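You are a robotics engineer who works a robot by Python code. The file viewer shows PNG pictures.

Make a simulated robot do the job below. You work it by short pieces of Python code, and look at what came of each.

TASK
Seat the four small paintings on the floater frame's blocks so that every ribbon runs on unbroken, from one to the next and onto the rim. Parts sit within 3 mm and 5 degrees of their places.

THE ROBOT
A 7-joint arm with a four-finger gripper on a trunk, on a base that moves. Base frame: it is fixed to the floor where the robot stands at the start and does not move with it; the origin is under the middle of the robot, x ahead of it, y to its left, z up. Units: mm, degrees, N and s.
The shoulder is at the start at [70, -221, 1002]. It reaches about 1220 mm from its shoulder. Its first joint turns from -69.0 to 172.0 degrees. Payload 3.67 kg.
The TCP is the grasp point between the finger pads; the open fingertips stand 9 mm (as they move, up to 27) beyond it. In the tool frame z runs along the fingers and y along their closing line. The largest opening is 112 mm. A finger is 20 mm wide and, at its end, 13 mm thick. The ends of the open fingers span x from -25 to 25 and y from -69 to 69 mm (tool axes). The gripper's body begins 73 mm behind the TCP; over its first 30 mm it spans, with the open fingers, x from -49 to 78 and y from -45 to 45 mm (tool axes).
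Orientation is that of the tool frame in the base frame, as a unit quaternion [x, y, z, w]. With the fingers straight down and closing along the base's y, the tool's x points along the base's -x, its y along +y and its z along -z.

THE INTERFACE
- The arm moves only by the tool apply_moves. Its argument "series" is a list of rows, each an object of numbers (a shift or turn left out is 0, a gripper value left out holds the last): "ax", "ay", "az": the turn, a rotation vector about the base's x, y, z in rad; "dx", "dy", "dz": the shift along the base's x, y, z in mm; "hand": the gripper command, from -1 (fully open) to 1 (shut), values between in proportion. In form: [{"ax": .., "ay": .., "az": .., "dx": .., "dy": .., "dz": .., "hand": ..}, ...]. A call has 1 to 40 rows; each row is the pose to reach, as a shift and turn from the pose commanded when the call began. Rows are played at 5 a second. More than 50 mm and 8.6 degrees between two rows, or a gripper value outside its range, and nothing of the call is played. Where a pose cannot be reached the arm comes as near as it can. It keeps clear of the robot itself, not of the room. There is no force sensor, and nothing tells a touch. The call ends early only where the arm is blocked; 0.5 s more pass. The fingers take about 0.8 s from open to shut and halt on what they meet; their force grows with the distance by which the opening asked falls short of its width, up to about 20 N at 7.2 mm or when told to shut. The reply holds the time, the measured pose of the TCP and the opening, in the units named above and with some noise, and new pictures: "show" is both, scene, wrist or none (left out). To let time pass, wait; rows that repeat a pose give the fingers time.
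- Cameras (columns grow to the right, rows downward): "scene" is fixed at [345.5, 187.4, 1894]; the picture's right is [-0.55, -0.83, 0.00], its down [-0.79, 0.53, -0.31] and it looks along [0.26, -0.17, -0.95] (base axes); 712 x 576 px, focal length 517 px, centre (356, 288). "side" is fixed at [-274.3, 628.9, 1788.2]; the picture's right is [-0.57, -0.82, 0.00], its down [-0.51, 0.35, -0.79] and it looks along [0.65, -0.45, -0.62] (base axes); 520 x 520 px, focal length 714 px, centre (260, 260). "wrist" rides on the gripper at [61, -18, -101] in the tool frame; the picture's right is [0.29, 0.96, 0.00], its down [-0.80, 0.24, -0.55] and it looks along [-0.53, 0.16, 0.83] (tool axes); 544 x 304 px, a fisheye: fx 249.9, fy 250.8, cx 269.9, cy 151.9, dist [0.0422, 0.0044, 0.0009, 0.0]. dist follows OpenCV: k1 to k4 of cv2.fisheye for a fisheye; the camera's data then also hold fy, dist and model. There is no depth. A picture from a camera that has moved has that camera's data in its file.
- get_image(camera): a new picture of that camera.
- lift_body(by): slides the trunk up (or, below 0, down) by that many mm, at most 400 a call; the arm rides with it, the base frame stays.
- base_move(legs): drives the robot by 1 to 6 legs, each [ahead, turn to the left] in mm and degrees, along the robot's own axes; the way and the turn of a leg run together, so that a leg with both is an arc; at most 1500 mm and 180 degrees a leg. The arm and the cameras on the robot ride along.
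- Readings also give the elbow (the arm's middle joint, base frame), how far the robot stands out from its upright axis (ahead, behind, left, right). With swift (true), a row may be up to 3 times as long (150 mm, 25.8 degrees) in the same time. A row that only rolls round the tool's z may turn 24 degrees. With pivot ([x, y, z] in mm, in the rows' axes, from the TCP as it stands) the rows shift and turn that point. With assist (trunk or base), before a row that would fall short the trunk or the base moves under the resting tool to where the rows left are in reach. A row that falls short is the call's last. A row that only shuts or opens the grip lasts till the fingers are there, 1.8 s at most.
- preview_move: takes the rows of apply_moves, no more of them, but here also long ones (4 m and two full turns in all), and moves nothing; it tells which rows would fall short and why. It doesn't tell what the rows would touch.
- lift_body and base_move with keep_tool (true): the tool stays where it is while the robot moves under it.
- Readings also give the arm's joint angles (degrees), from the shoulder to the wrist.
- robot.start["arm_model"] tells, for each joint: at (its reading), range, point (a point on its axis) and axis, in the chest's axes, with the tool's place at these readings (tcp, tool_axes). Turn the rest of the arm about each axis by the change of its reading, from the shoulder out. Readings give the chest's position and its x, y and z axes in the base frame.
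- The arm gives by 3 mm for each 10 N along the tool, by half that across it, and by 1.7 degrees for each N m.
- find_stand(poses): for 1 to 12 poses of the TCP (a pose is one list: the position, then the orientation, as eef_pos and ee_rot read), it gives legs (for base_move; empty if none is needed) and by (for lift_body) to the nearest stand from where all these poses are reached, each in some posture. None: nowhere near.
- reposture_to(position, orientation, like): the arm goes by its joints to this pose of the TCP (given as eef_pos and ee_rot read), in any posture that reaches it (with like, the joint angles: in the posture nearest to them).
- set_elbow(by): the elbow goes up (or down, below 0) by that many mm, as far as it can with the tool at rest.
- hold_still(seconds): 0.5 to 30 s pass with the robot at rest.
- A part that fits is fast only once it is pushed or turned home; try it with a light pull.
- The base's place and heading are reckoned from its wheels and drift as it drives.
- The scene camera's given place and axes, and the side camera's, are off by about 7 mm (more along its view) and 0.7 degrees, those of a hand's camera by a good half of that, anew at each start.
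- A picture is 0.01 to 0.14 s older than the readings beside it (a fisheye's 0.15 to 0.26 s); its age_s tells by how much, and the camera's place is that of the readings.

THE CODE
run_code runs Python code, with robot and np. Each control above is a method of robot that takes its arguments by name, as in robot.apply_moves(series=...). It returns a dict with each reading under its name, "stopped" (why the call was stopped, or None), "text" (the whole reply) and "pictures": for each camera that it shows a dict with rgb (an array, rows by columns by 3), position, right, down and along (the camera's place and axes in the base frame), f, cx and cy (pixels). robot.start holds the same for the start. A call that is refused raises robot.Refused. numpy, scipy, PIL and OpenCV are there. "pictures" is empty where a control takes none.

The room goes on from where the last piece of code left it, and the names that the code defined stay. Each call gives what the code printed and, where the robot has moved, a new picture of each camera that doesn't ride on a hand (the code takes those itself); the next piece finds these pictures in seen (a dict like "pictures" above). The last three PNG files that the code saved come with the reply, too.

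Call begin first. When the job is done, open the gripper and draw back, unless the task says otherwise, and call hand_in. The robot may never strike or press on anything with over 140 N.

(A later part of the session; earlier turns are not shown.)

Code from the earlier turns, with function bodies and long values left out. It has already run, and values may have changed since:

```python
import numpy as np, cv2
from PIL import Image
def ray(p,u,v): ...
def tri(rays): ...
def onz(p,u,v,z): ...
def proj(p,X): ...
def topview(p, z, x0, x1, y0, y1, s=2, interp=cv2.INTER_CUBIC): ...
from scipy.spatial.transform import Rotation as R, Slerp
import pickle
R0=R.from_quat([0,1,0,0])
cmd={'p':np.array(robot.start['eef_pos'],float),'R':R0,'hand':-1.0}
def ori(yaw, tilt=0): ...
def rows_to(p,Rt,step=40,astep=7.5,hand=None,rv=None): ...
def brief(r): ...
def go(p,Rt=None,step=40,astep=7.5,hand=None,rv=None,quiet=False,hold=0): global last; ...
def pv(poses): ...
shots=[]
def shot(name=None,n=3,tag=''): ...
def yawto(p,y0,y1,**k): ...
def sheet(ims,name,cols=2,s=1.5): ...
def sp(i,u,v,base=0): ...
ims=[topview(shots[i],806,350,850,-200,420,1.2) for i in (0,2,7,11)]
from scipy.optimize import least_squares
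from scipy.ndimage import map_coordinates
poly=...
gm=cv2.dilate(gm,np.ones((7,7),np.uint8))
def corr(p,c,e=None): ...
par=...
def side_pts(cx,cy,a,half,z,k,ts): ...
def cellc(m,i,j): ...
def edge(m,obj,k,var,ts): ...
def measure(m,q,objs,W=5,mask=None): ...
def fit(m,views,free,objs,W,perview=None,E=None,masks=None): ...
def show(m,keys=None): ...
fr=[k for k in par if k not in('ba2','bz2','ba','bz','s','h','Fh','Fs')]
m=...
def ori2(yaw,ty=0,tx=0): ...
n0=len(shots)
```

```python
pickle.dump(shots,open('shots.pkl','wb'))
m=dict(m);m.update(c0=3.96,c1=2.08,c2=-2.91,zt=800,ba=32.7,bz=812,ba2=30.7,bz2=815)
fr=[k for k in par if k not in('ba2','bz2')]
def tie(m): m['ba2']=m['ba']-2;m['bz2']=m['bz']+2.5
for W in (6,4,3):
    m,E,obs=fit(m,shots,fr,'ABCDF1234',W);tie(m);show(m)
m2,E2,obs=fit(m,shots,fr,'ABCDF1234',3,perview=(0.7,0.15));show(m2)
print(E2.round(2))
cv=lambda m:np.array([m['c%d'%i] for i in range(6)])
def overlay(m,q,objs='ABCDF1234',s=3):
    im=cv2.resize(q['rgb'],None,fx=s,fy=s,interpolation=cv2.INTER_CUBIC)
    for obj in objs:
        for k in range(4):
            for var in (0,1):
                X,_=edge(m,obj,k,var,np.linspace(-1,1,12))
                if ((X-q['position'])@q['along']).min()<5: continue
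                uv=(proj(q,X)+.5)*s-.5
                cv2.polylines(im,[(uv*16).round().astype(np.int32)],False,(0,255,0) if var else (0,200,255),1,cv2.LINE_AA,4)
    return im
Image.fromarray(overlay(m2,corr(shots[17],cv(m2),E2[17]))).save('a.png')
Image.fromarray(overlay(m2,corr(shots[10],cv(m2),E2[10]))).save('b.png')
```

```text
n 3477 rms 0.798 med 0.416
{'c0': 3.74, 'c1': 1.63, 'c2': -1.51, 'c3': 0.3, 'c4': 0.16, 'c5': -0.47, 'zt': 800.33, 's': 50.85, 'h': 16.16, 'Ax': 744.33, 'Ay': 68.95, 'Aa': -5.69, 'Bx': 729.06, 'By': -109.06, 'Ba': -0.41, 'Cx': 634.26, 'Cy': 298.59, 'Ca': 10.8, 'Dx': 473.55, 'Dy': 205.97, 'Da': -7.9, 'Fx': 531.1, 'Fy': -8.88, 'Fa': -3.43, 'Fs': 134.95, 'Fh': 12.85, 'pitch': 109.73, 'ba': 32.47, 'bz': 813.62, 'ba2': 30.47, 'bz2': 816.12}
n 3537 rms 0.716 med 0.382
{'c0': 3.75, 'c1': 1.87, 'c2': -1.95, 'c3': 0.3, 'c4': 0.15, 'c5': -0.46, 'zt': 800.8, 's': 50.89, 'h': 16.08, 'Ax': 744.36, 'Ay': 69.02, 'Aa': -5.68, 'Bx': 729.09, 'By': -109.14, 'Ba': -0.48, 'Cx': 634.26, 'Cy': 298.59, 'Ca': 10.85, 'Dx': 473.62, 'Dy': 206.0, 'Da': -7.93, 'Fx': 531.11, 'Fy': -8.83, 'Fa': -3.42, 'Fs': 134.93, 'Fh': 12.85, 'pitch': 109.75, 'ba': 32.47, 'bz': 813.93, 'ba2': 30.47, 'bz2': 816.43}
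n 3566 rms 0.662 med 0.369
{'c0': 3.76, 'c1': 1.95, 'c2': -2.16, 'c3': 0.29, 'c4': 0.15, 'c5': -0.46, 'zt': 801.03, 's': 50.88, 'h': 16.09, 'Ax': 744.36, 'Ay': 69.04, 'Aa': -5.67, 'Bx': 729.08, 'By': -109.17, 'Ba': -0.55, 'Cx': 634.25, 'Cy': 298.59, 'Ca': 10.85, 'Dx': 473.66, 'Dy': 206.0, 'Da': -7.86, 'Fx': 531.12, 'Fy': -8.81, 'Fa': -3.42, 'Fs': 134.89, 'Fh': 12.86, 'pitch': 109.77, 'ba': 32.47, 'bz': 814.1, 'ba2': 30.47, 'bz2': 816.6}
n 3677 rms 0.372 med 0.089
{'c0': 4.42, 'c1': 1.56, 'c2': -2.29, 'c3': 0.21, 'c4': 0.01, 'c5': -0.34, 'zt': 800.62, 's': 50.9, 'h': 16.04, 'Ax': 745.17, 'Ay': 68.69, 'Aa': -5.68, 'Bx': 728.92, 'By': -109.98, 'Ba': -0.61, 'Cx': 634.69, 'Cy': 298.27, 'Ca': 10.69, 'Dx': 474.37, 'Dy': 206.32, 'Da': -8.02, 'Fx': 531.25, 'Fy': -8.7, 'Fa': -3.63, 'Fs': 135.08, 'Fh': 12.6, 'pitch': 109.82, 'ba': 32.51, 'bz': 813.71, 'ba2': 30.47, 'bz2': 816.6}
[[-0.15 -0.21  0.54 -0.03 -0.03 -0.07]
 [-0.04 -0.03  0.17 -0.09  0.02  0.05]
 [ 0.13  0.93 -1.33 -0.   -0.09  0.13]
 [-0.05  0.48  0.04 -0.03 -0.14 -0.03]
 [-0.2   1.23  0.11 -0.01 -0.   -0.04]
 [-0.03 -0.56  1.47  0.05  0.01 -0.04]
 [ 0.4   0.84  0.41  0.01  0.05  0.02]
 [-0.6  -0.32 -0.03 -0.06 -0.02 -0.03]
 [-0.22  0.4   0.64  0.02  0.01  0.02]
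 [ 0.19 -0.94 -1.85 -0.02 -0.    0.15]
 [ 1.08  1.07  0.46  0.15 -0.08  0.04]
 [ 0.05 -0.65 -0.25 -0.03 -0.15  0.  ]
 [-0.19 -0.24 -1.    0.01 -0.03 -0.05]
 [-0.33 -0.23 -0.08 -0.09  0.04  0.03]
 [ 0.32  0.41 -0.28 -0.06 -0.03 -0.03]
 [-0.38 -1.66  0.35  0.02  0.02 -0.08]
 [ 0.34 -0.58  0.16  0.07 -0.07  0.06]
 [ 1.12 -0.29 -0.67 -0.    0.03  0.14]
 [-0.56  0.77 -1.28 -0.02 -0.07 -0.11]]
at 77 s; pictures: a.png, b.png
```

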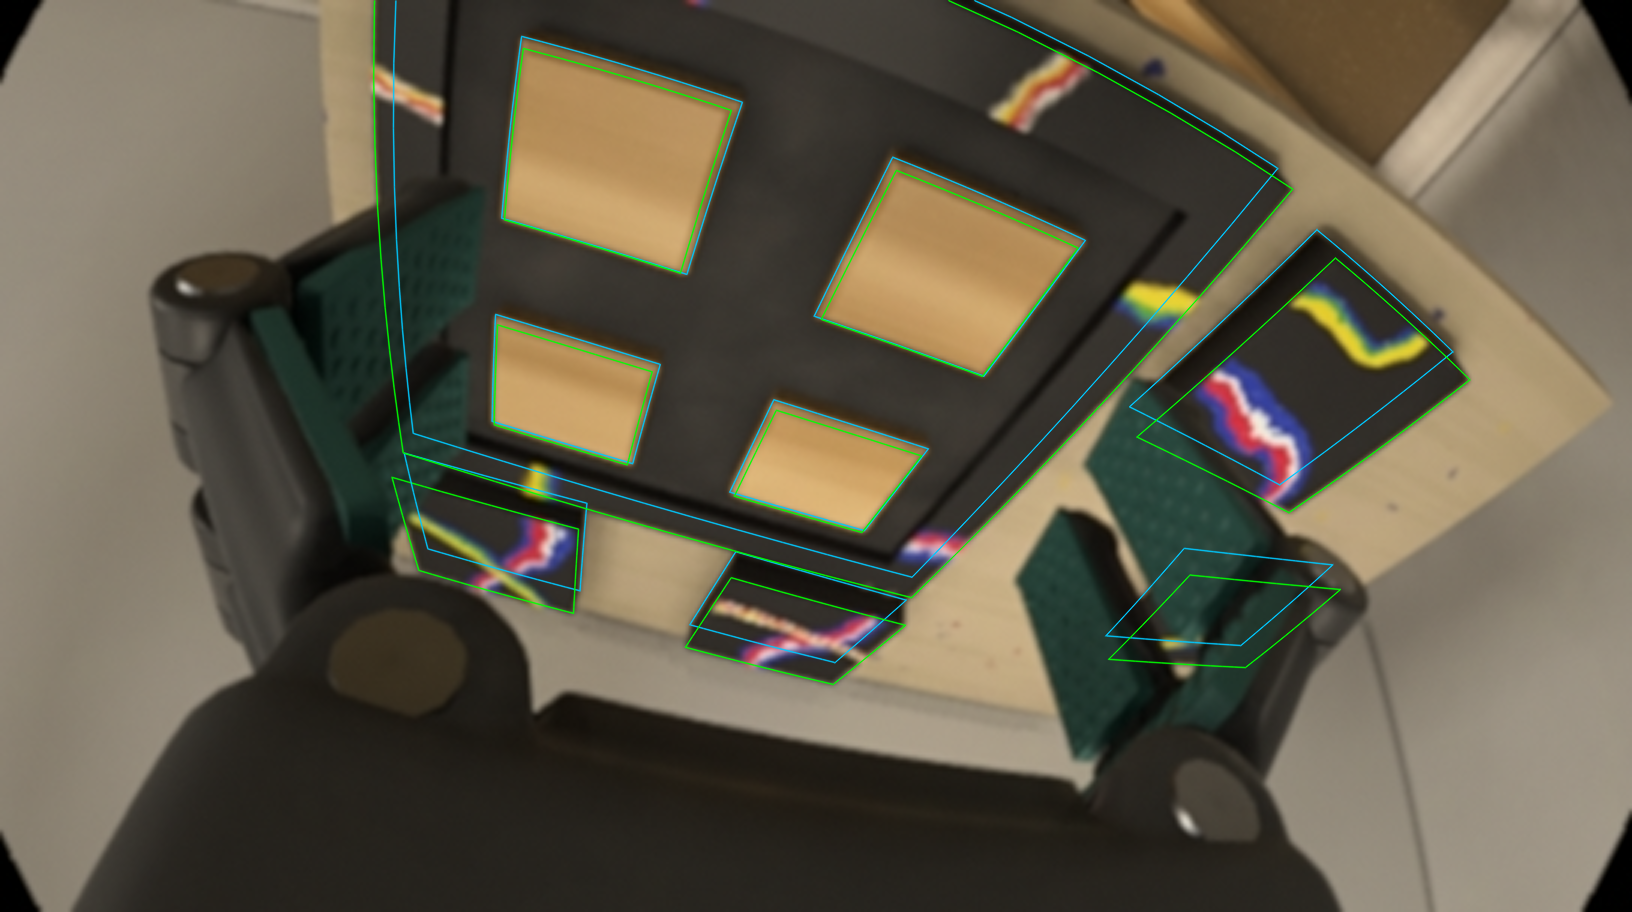

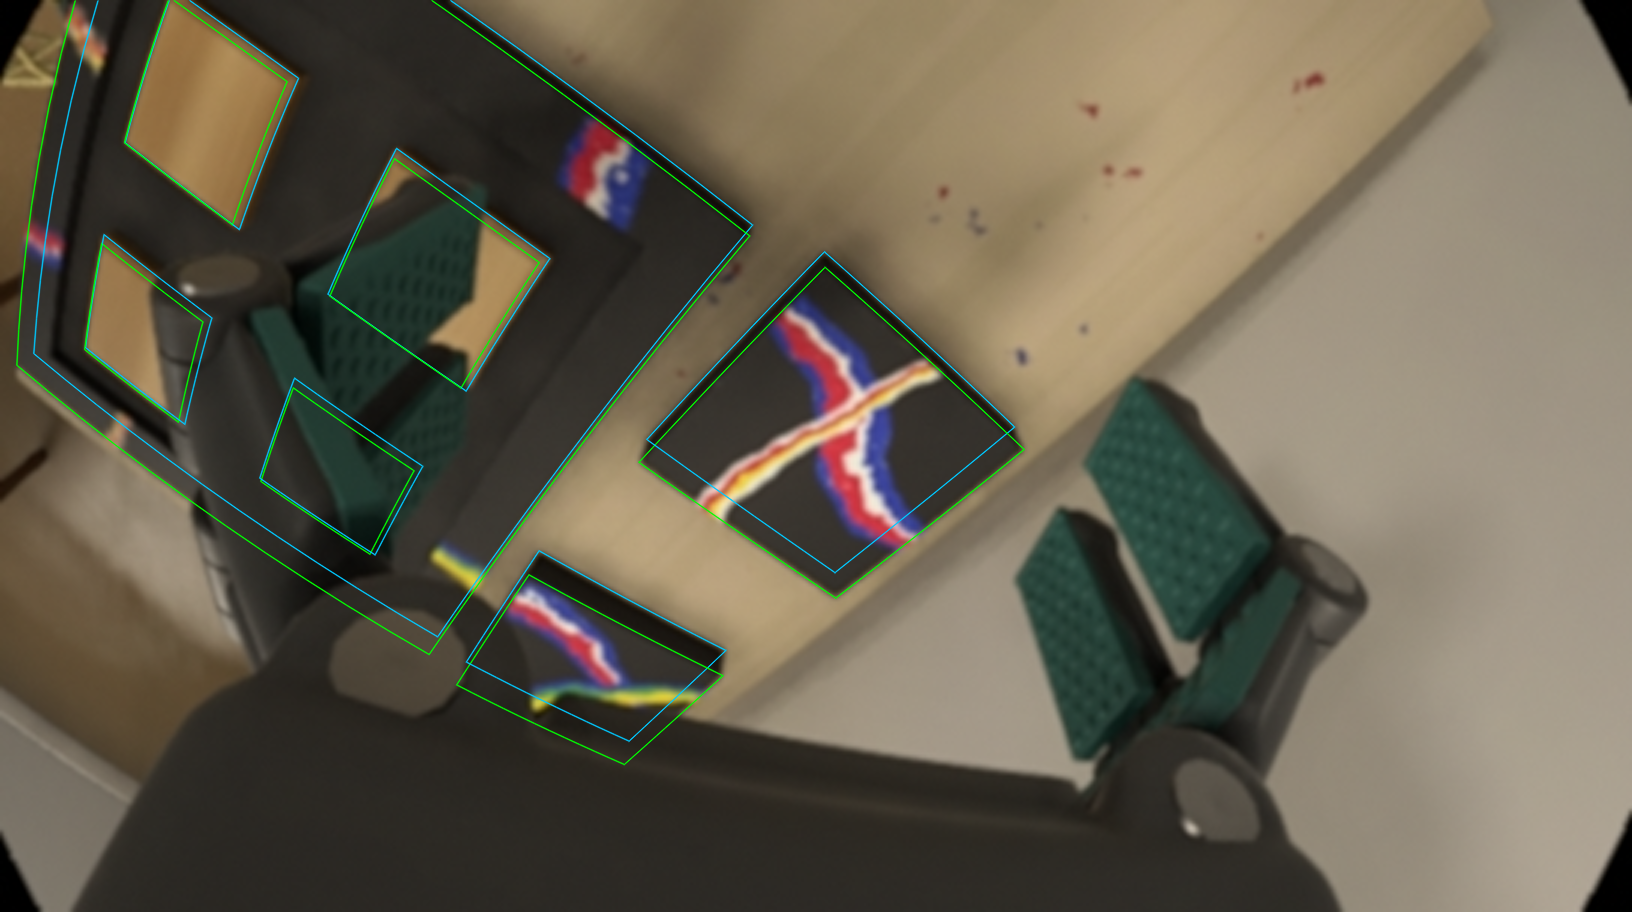

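```python
M=dict(m2);CV=cv(M)
def toolcam(p):
    q=corr(p,CV);Rm=R.from_quat(p['rot']).as_matrix();t=dict(q)
    t['position']=Rm.T@(q['position']-p['eef'])
    for k in('right','down','along'): t[k]=Rm.T@q[k]
    return t
tcs=[toolcam(p) for p in shots]
TC=dict(tcs[0])
for k in('position','right','down','along'): TC[k]=np.mean([t[k] for t in tcs],0);print(k,TC[k].round(4),np.std([t[k] for t in tcs],0).round(4))
def ony(t,u,v,y):
    o,d=ray(t,u,v);return o+d*(y-o[1])/d[1]
for uv,y in [((1135,379),56),((1086,463),56),((1060,509),56),((1016,580),56),((484,187),-56),((472,298),-56),((468,352),-56),((466,438),-56)]:
    print(uv,ony(TC,(uv[0]+.5)/3-.5,(uv[1]+.5)/3-.5,y).round(1))
go([560,250,900],R0)
fing=[]
p=shot(tag='open');fing.append(p)
for h in (-0.82,-0.7):
    go(cmd['p'],hand=h,hold=3);p=shot(tag='f');fing.append(p)
def crop(p,x0,y0,x1,y1,s): return cv2.resize(p['rgb'][y0:y1,x0:x1],None,fx=s,fy=s,interpolation=cv2.INTER_CUBIC)
Image.fromarray(np.vstack([crop(p,120,45,420,215,5) for p in fing[:2]])).save('a.png')
```

```text
position [  62.6553  -13.8753 -104.0863] [0.8986 0.6072 0.8097]
right [0.2929 0.9561 0.0032] [0.0014 0.0004 0.001 ]
down [-0.7974  0.2461 -0.551 ] [0.0008 0.0013 0.0012]
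along [-0.5276  0.1588  0.8345] [0.0012 0.0011 0.0008]
(1135, 379) [25.2 56.   5.6]
(1086, 463) [ 6.6 56.   6.2]
(1060, 509) [-4.3 56.   5.9]
(1016, 580) [-23.5  56.    6.2]
(484, 187) [ 25.3 -56.    7.1]
(472, 298) [  5.9 -56.    7.1]
(468, 352) [ -4.5 -56.    7.2]
(466, 438) [-23.9 -56.    8.8]
t 78.5 pos [556.1, 251.3, 900.4] perr [-3.9  1.3  0.4] rerr [ 0.   -0.11  0.  ] open 111.8 j [118.8, 0.0, 31.9, 93.2, -46.4, -39.8, 75.1] stop None
t 80.3 pos [556.0, 250.4, 900.2] perr [-4.   0.4  0.2] rerr [ 0.   -0.11  0.  ] open 101.6 j [118.6, 0.4, 32.3, 93.2, -47.2, -40.0, 75.6] stop None
t 82.1 pos [555.4, 250.9, 899.9] perr [-4.6  0.9 -0.1] rerr [0. 0. 0.] open 94.7 j [118.6, 0.4, 32.3, 93.2, -47.2, -40.0, 75.6] stop None
at 83 s; pictures: scene, side, a.png
```

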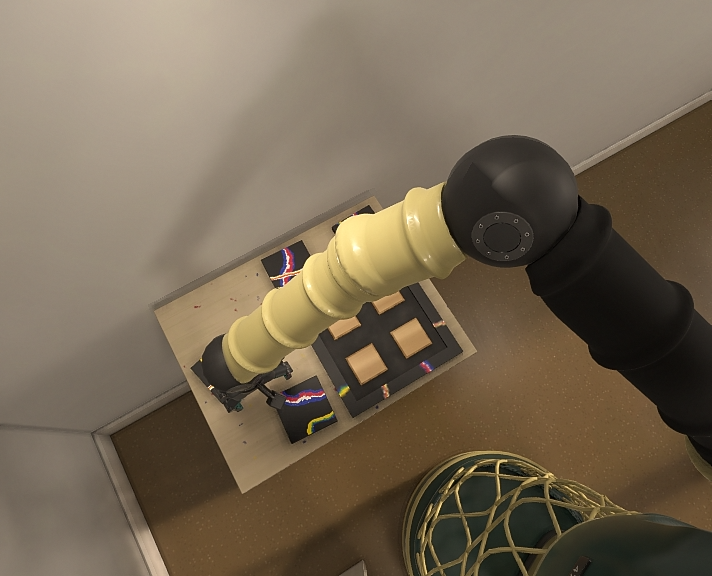

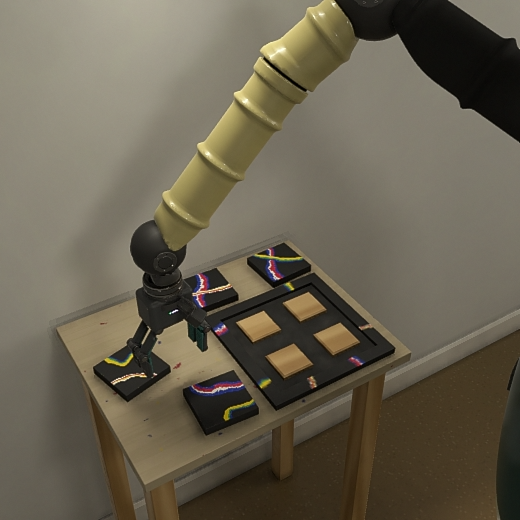

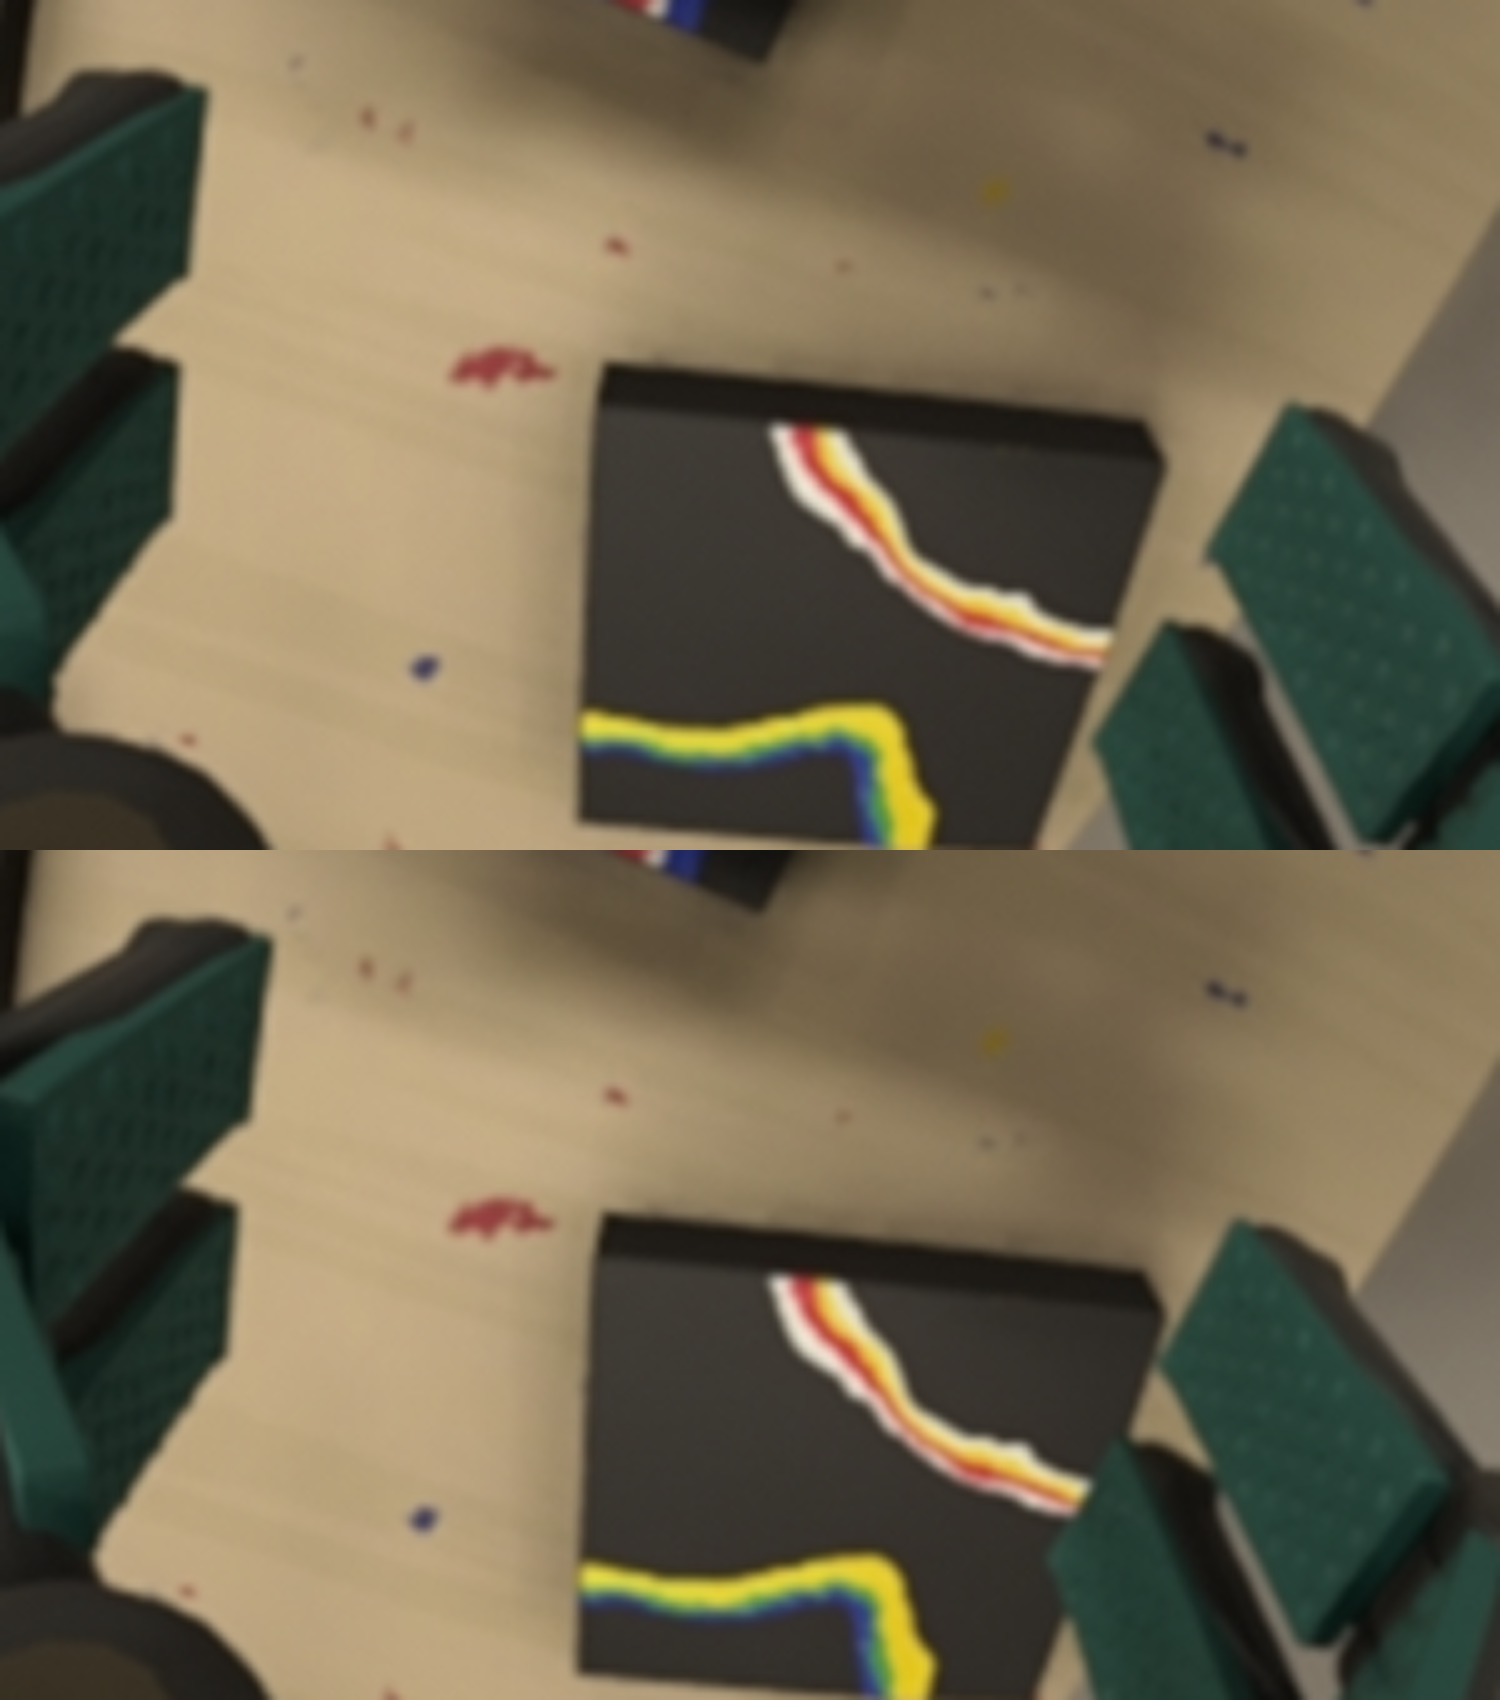

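```python
for uv,y in [((1293,403),55.9),((1205,555),55.9),((1167,620),55.9),((1093,742),55.9),((207,90),-55.9),((188,277),-55.9),((180,365),-55.9),((172,518),-55.9),
  ((1240,1218-850),50.8),((1158,1362-850),50.8),((1118,1437-850),50.8),((1047,1556-850),50.8),((272,938-850),-50.8),((250,1118-850),-50.8),((238,1206-850),-50.8),((227,1356-850),-50.8)]:
    print(uv,ony(TC,(uv[0]+.5)/5-.5+120,(uv[1]+.5)/5-.5+45,y).round(1))
for i in range(len(E2)):
    p=shots[i];Rm=R.from_quat(p['rot']).as_matrix()
    pe=p['eef']+Rm@TC['position']; pc=p['cmdp']+R.from_quat(p['cmdR']).as_matrix()@TC['position']
    q=corr(p,CV)
    print(i,'true-cam',E2[i,:3].round(1),'true-eef',(q['position']+E2[i,:3]-pe).round(1),'true-cmd',(q['position']+E2[i,:3]-pc).round(1))
for i in range(6):
    h=robot.hold_still(seconds=0.5);g=robot.get_image(camera='wrist')['pictures']['wrist']
    print(h['eef_pos'],h['ee_rot'],g['position'],h['chest position'],h['robot x, y, heading'])
```

```text
(1293, 403) [25.7 55.9  5.7]
(1205, 555) [ 5.4 55.9  6.2]
(1167, 620) [-3.9 55.9  6.2]
(1093, 742) [-23.5  55.9   6.2]
(207, 90) [ 25.1 -55.9   7. ]
(188, 277) [  5.3 -55.9   7.3]
(180, 365) [ -4.7 -55.9   6.9]
(172, 518) [-24.5 -55.9   7. ]
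(1240, 368) [25.9 50.8 10.1]
(1158, 512) [ 6.4 50.8 11.2]
(1118, 587) [-4.2 50.8 11. ]
(1047, 706) [-23.8  50.8  11.7]
(272, 88) [ 25.3 -50.8  11. ]
(250, 268) [  5.8 -50.8  11.7]
(238, 356) [ -4.2 -50.8  10.8]
(227, 506) [-24.2 -50.8  11.5]
0 true-cam [-0.2 -0.2  0.5] true-eef [-0.  -1.   0.5] true-cmd [ 0.7 -0.4  1.5]
1 true-cam [-0.  -0.   0.2] true-eef [ 0.2  0.8 -0.6] true-cmd [ 0.5  1.1 -0.2]
2 true-cam [ 0.1  0.9 -1.3] true-eef [-0.   0.4 -0.2] true-cmd [-2.6  1.2 -0.2]
3 true-cam [-0.   0.5  0. ] true-eef [ 1.3  0.6 -1.2] true-cmd [-0.6 -0.  -1.9]
4 true-cam [-0.2  1.2  0.1] true-eef [-0.3  0.5 -0.7] true-cmd [ 0.4  0.  -1.4]
5 true-cam [-0.  -0.6  1.5] true-eef [-0.   0.5  0.5] true-cmd [-0.7 -0.6 -0.5]
6 true-cam [0.4 0.8 0.4] true-eef [1.6 0.7 0.7] true-cmd [ 1.3  1.1 -0.2]
7 true-cam [-0.6 -0.3 -0. ] true-eef [-0.7 -0.5  0.8] true-cmd [ 0.2 -0.5 -0.5]
8 true-cam [-0.2  0.4  0.6] true-eef [0.6 0.4 0. ] true-cmd [-1.4 -0.2  0.8]
9 true-cam [ 0.2 -0.9 -1.8] true-eef [-0.5  0.9 -1.2] true-cmd [ 1.1  1.4 -1.3]
10 true-cam [1.1 1.1 0.5] true-eef [0.6 0.  0.7] true-cmd [3.2 1.5 1.6]
11 true-cam [ 0.  -0.6 -0.2] true-eef [-0.5 -0.2  0.7] true-cmd [-0.7 -0.1 -1.3]
12 true-cam [-0.2 -0.2 -1. ] true-eef [-0.6 -0.4 -0. ] true-cmd [-0.5 -0.4 -1.5]
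13 true-cam [-0.3 -0.2 -0.1] true-eef [-0.4  0.7 -0.1] true-cmd [-0.3 -0.6 -0.2]
14 true-cam [ 0.3  0.4 -0.3] true-eef [-0.4  0.1 -0. ] true-cmd [1.5 2.  1.1]
15 true-cam [-0.4 -1.7  0.3] true-eef [ 0.6 -0.1  0. ] true-cmd [ 0.5  0.7 -0.3]
16 true-cam [ 0.3 -0.6  0.2] true-eef [-0.5 -0.1 -1.2] true-cmd [-1.6  0.8 -1.1]
17 true-cam [ 1.1 -0.3 -0.7] true-eef [ 0.3 -0.4 -0.5] true-cmd [ 0.5 -0.5 -1.6]
18 true-cam [-0.6  0.8 -1.3] true-eef [-0.3 -0.   0.6] true-cmd [ 0.  -0.1 -0.2]
[555.4, 250.9, 899.9] [0.0, 1.0, 0.0, 0.0] [ 494.2  233.7 1001.1] [-131.8, -46.1, 1251.9] [-129.5, -42.1, 19.6]
[555.4, 250.9, 899.9] [0.0, 1.0, 0.0, 0.0] [ 494.2  233.7 1001.1] [-131.8, -46.1, 1251.9] [-129.5, -42.1, 19.6]
[555.4, 250.9, 899.9] [0.0, 1.0, 0.0, 0.0] [ 494.2  233.7 1001.1] [-131.8, -46.1, 1251.9] [-129.5, -42.1, 19.6]
[555.4, 250.9, 899.9] [0.0, 1.0, 0.0, 0.0] [ 494.2  233.7 1001.1] [-131.8, -46.1, 1251.9] [-129.5, -42.1, 19.6]
[555.4, 250.9, 899.9] [0.0, 1.0, 0.0, 0.0] [ 494.2  233.7 1001.1] [-131.8, -46.1, 1251.9] [-129.5, -42.1, 19.6]
[555.4, 250.9, 899.9] [0.0, 1.0, 0.0, 0.0] [ 494.2  233.7 1001.1] [-131.8, -46.1, 1251.9] [-129.5, -42.1, 19.6]
at 86 s; pictures: scene, side
```

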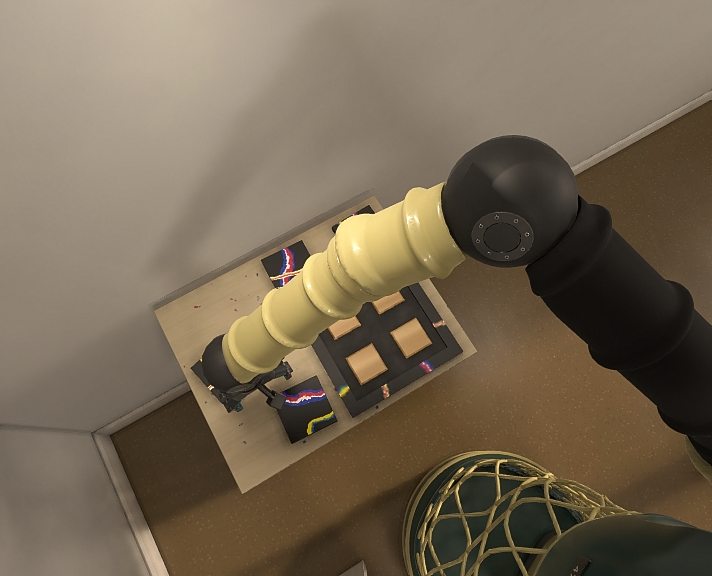

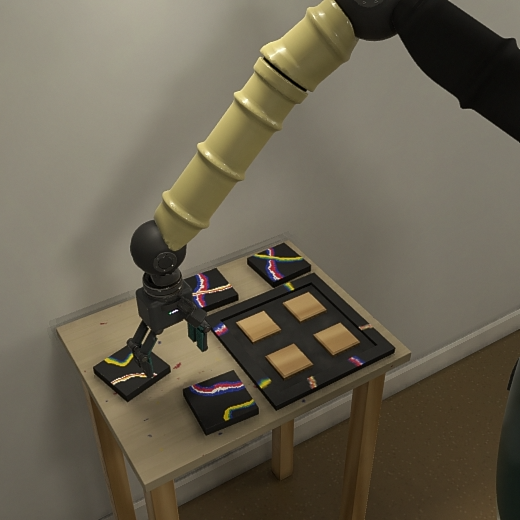

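```python
TCp=TC['position'].copy();TCR=np.c_[TC['right'],TC['down'],TC['along']];U_,_,V_=np.linalg.svd(TCR);TCR=U_@V_
def tcp_of(q):
    Rm=np.c_[q['right'],q['down'],q['along']]@TCR.T
    return q['position']-Rm@TCp,R.from_matrix(Rm)
def cam_at(pos,Rt,p):
    q=dict(p);Rm=Rt.as_matrix();q['position']=pos+Rm@TCp;q['right'],q['down'],q['along']=(Rm@TCR).T;return q
def reading(p):
    a,Ra=tcp_of(corr(p,CV));Rb=R.from_quat(p['rot'])
    return (a+p['eef'])/2,R.concatenate([Ra,Rb]).mean()
def ypr(Rt):
    e=(Rt*R0.inv()).as_euler('ZYX',degrees=True);return e
def locate(p,objs,mask=None,m=None,W=(5,3)):
    # true TCP pose in the model's frame from known outlines, with the readings as prior
    m=M if m is None else m
    pos,Rt=reading(p);x=np.zeros(6)
    mk=lambda x:cam_at(pos+x[:3],R.from_rotvec(np.radians(x[3:]))*Rt,p)
    for w in W:
        ob=measure(m,mk(x),objs,w,mask)
        def res(x):
            q=mk(x);r=[((proj(q,edge(m,o,k,v,T)[0])-U)*N).sum(1) for o,k,v,T,U,N in ob]
            return np.concatenate(r+[x/np.r_[.7,.7,.7,.08,.08,.12]*.6])
        s=least_squares(res,x,loss='soft_l1',f_scale=.5);x=s.x
    print('locate: edges',[(o,k,len(T)) for o,k,v,T,U,N in ob],'med',np.median(abs(s.fun)).round(2),'corr',x.round(2))
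    q=mk(x);return (*tcp_of(q),q)
def fitobj(q,obj,m=None,mask=None,keys='xya',W=(6,3)):
    m=dict(M if m is None else m);ks=[obj+k for k in keys]
    for k in ks: m.setdefault(k,m['zt'])
    for w in W:
        ob=measure(m,q,obj,w,mask)
        def res(x):
            mm=dict(m);mm.update(zip(ks,x))
            return np.concatenate([((proj(q,edge(mm,o,k,v,T)[0])-U)*N).sum(1) for o,k,v,T,U,N in ob])
        s=least_squares(res,[m[k] for k in ks],loss='soft_l1',f_scale=.4);m.update(zip(ks,s.x))
    print('fit',obj,[(k,v,len(T)) for o,k,v,T,U,N in ob],'med',np.median(abs(s.fun)).round(2),s.x.round(2))
    return m
go([680,69,900],ori(-5.7),hand=-1)
go([745,69,865],step=25)
p=shot();pos,Rt=reading(p);print(pos,ypr(Rt))
pos,Rt,q=locate(p,'ABCF');print(pos,ypr(Rt))
mm=fitobj(q,'A')
Image.fromarray(overlay(mm,q,'AF')).save('a.png')
```

```text
t 87.4 pos [678.4, 69.8, 900.7] perr [-1.6  0.8  0.7] rerr [ 0.25  0.45 -0.03] open 112.0 j [119.1, 16.8, 25.8, 92.5, -48.9, -41.7, 64.8] stop None
t 88.6 pos [742.4, 67.5, 863.2] perr [-2.6 -1.5 -1.8] rerr [0.13 0.22 0.08] open 112.0 j [111.8, 16.9, 27.5, 80.6, -47.6, -45.2, 58.2] stop None
[743.47214201  67.3662668  862.70032551] [-5.58387885  0.09509025  0.03464136]
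locate: edges [('A', 0, 10), ('A', 1, 5), ('A', 2, 6), ('A', 3, 4), ('B', 0, 3), ('B', 3, 3), ('C', 0, 8), ('C', 3, 9)] med 0.1 corr [ 1.01  0.57  0.85  0.04 -0.01  0.05]
[744.47958077  67.93800942 863.55521407] [-5.53220188  0.08447876  0.07861334]
fit A [(0, 1, 10), (1, 1, 5), (2, 0, 6), (3, 1, 4)] med 0.05 [745.09  68.66  -5.62]
at 89 s; pictures: scene, side, a.png
```

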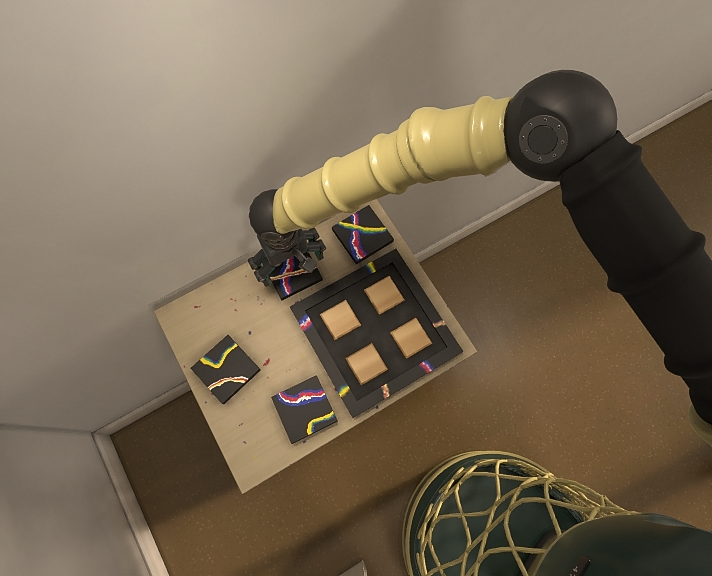

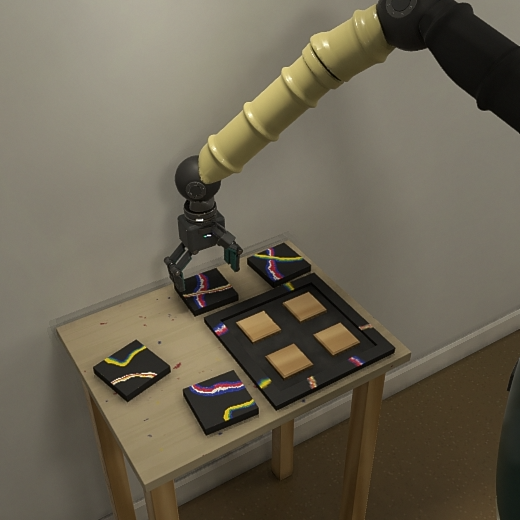

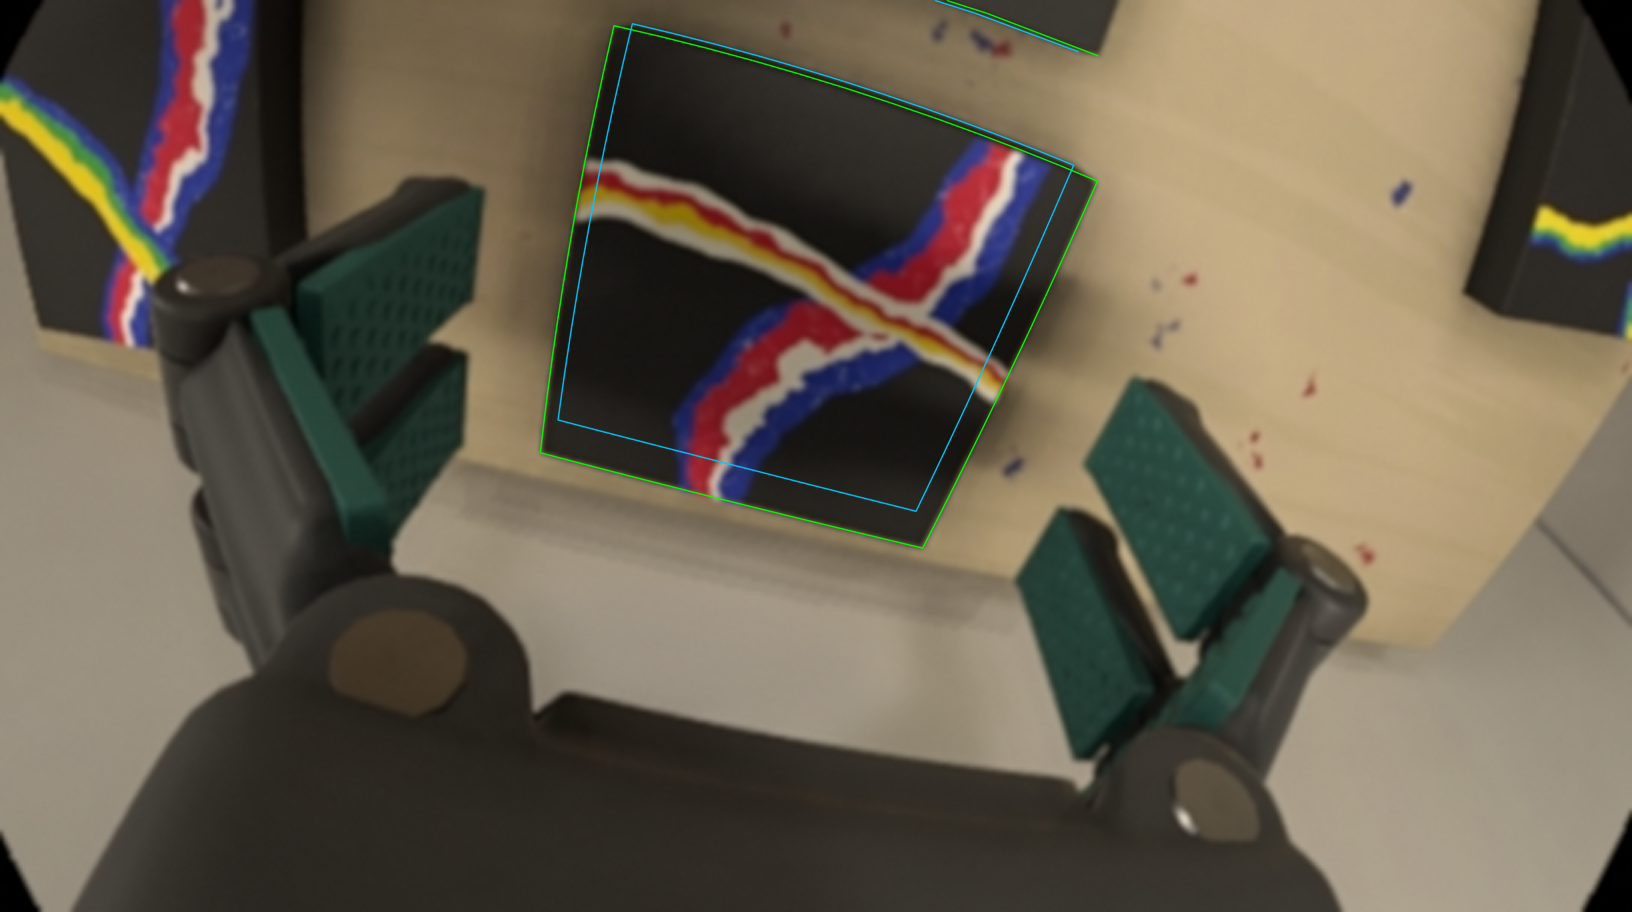

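```python
def servo(target,yaw,objs,n=3,tol=0.6,mask=None,step=10,m=None):
    # move so that the camera-located TCP comes to target
    target=np.array(target,float)
    for i in range(n):
        p=shot(n=2);pos,Rt,q=locate(p,objs,mask,m)
        e=target-pos;er=(ori(yaw)*Rt.inv()).as_rotvec()
        print(' at',pos.round(1),ypr(Rt).round(2),'err',e.round(1))
        if (abs(e).max()<tol and np.degrees(abs(er).max())<.35) or i==n-1: break
        go(cmd['p']+e,R.from_rotvec(er*.7)*cmd['R'],step=step,quiet=True,hold=1)
    return pos,Rt,q
pos,Rt,q=servo([745.1,68.7,836],-5.65,'ABC',n=3,tol=.8)
pos,Rt,q=servo([745.1,68.7,821],-5.65,'ABC',n=4,step=5)
Image.fromarray(overlay(M,q,'AF')).save('a.png')
```

```text
locate: edges [('A', 0, 10), ('A', 1, 5), ('A', 2, 4), ('A', 3, 3), ('B', 0, 3), ('B', 3, 3), ('C', 0, 8), ('C', 3, 9)] med 0.11 corr [ 1.14  0.7   0.73  0.03 -0.02  0.05]
 at [744.5  68.  863.4] [-5.53  0.08  0.07] err [  0.6   0.7 -27.4]
locate: edges [('A', 0, 10), ('A', 1, 6), ('A', 2, 6), ('B', 0, 3), ('C', 0, 3), ('C', 3, 5)] med 0.12 corr [ 1.24  0.03 -0.35  0.02 -0.01  0.03]
 at [745.7  68.8 836.1] [-5.54  0.1   0.11] err [-0.6 -0.1 -0.1]
locate: edges [('A', 0, 10), ('A', 1, 6), ('A', 2, 7), ('B', 0, 3), ('C', 0, 3), ('C', 3, 5)] med 0.12 corr [ 1.24  0.15 -0.39  0.03 -0.01  0.04]
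 at [745.8  68.8 836.1] [-5.54  0.1   0.11] err [ -0.7  -0.1 -15.1]
locate: edges [('A', 0, 8), ('A', 1, 4), ('A', 2, 7), ('B', 0, 4), ('C', 3, 4)] med 0.11 corr [ 0.29 -0.19 -0.99  0.04  0.02 -0.  ]
 at [744.4  69.7 820.6] [-5.58  0.1   0.09] err [ 0.7 -1.   0.4]
locate: edges [('A', 0, 9), ('A', 1, 4), ('A', 2, 7), ('B', 0, 4), ('C', 3, 4)] med 0.11 corr [ 1.18 -1.   -0.26  0.04  0.01 -0.  ]
 at [744.9  68.2 821.3] [-5.62  0.1   0.07] err [ 0.2  0.5 -0.3]
at 95 s; pictures: scene, side, a.png
```

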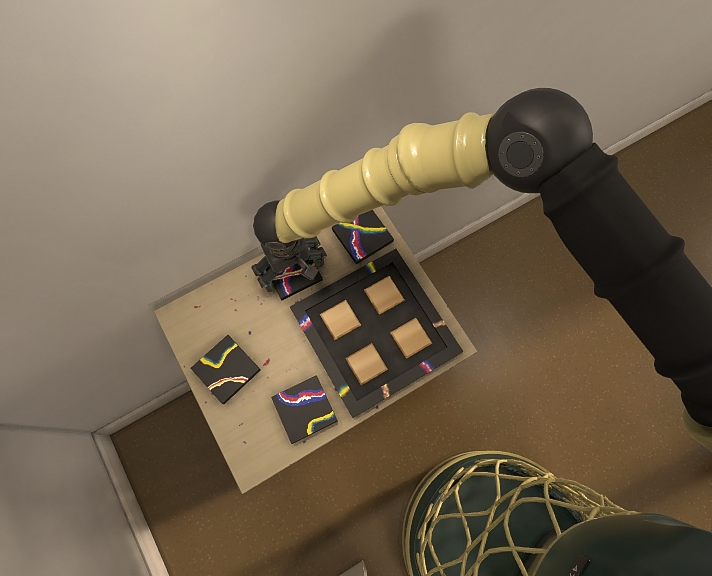

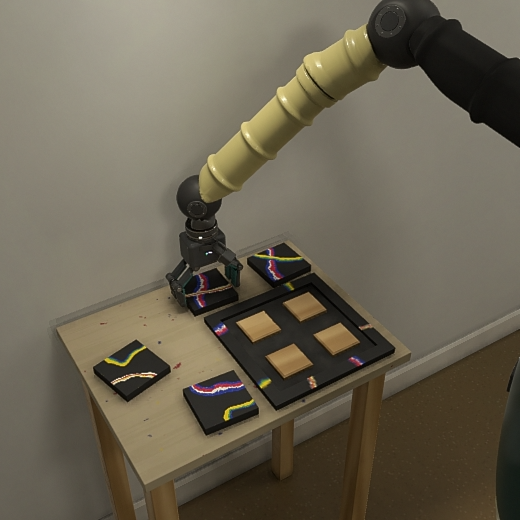

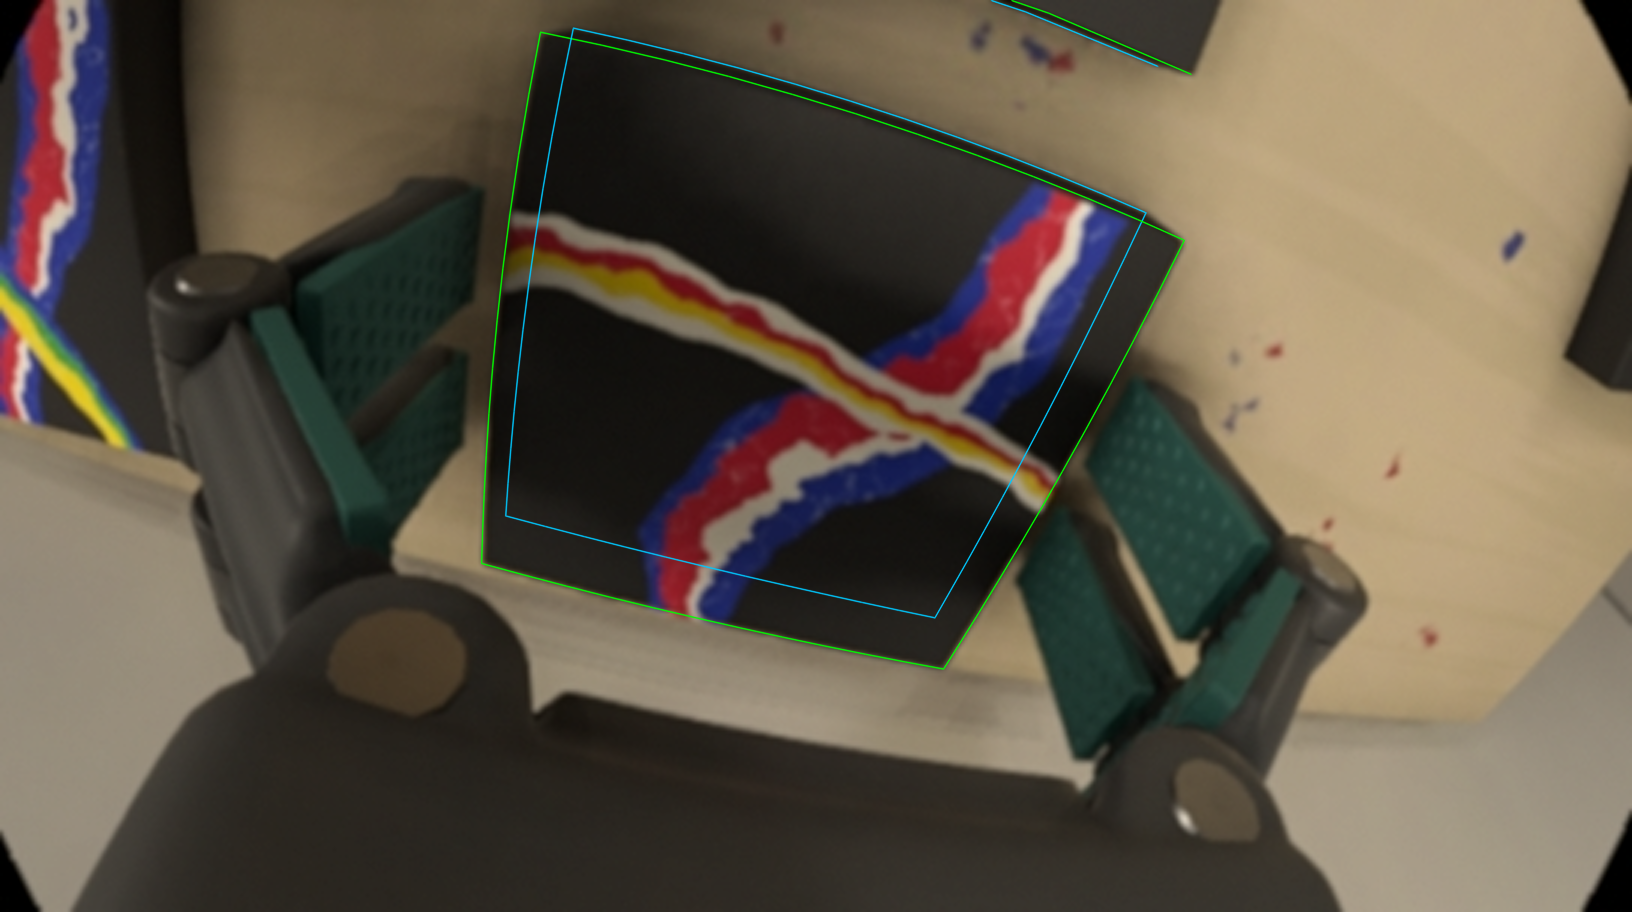

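```python
go(cmd['p'],hand=-0.8,hold=2)
go(cmd['p'],hand=-0.68,hold=3)
p1=shot()
go(cmd['p']+[0,0,30],step=8)
p2=shot()
sheet([p1['rgb'],p2['rgb']],'a.png',1,2.5)
```

```text
t 96.3 pos [743.0, 69.3, 822.2] perr [-2.7  0.8 -0.6] rerr [ 0.09  0.07 -0.05] open 102.0 j [108.6, 15.9, 26.7, 78.9, -48.2, -42.9, 58.8] stop None
t 97.5 pos [743.5, 69.0, 821.9] perr [-2.2  0.5 -0.9] rerr [ 0.09  0.07 -0.05] open 102.0 j [108.6, 15.9, 26.7, 78.8, -48.1, -42.9, 58.6] stop None
t 99.4 pos [744.6, 68.7, 851.8] perr [-1.1  0.2 -1. ] rerr [ 0.09  0.07 -0.05] open 102.0 j [111.1, 16.2, 26.7, 80.0, -47.1, -44.3, 58.2] stop None
at 100 s; pictures: scene, side, a.png
```

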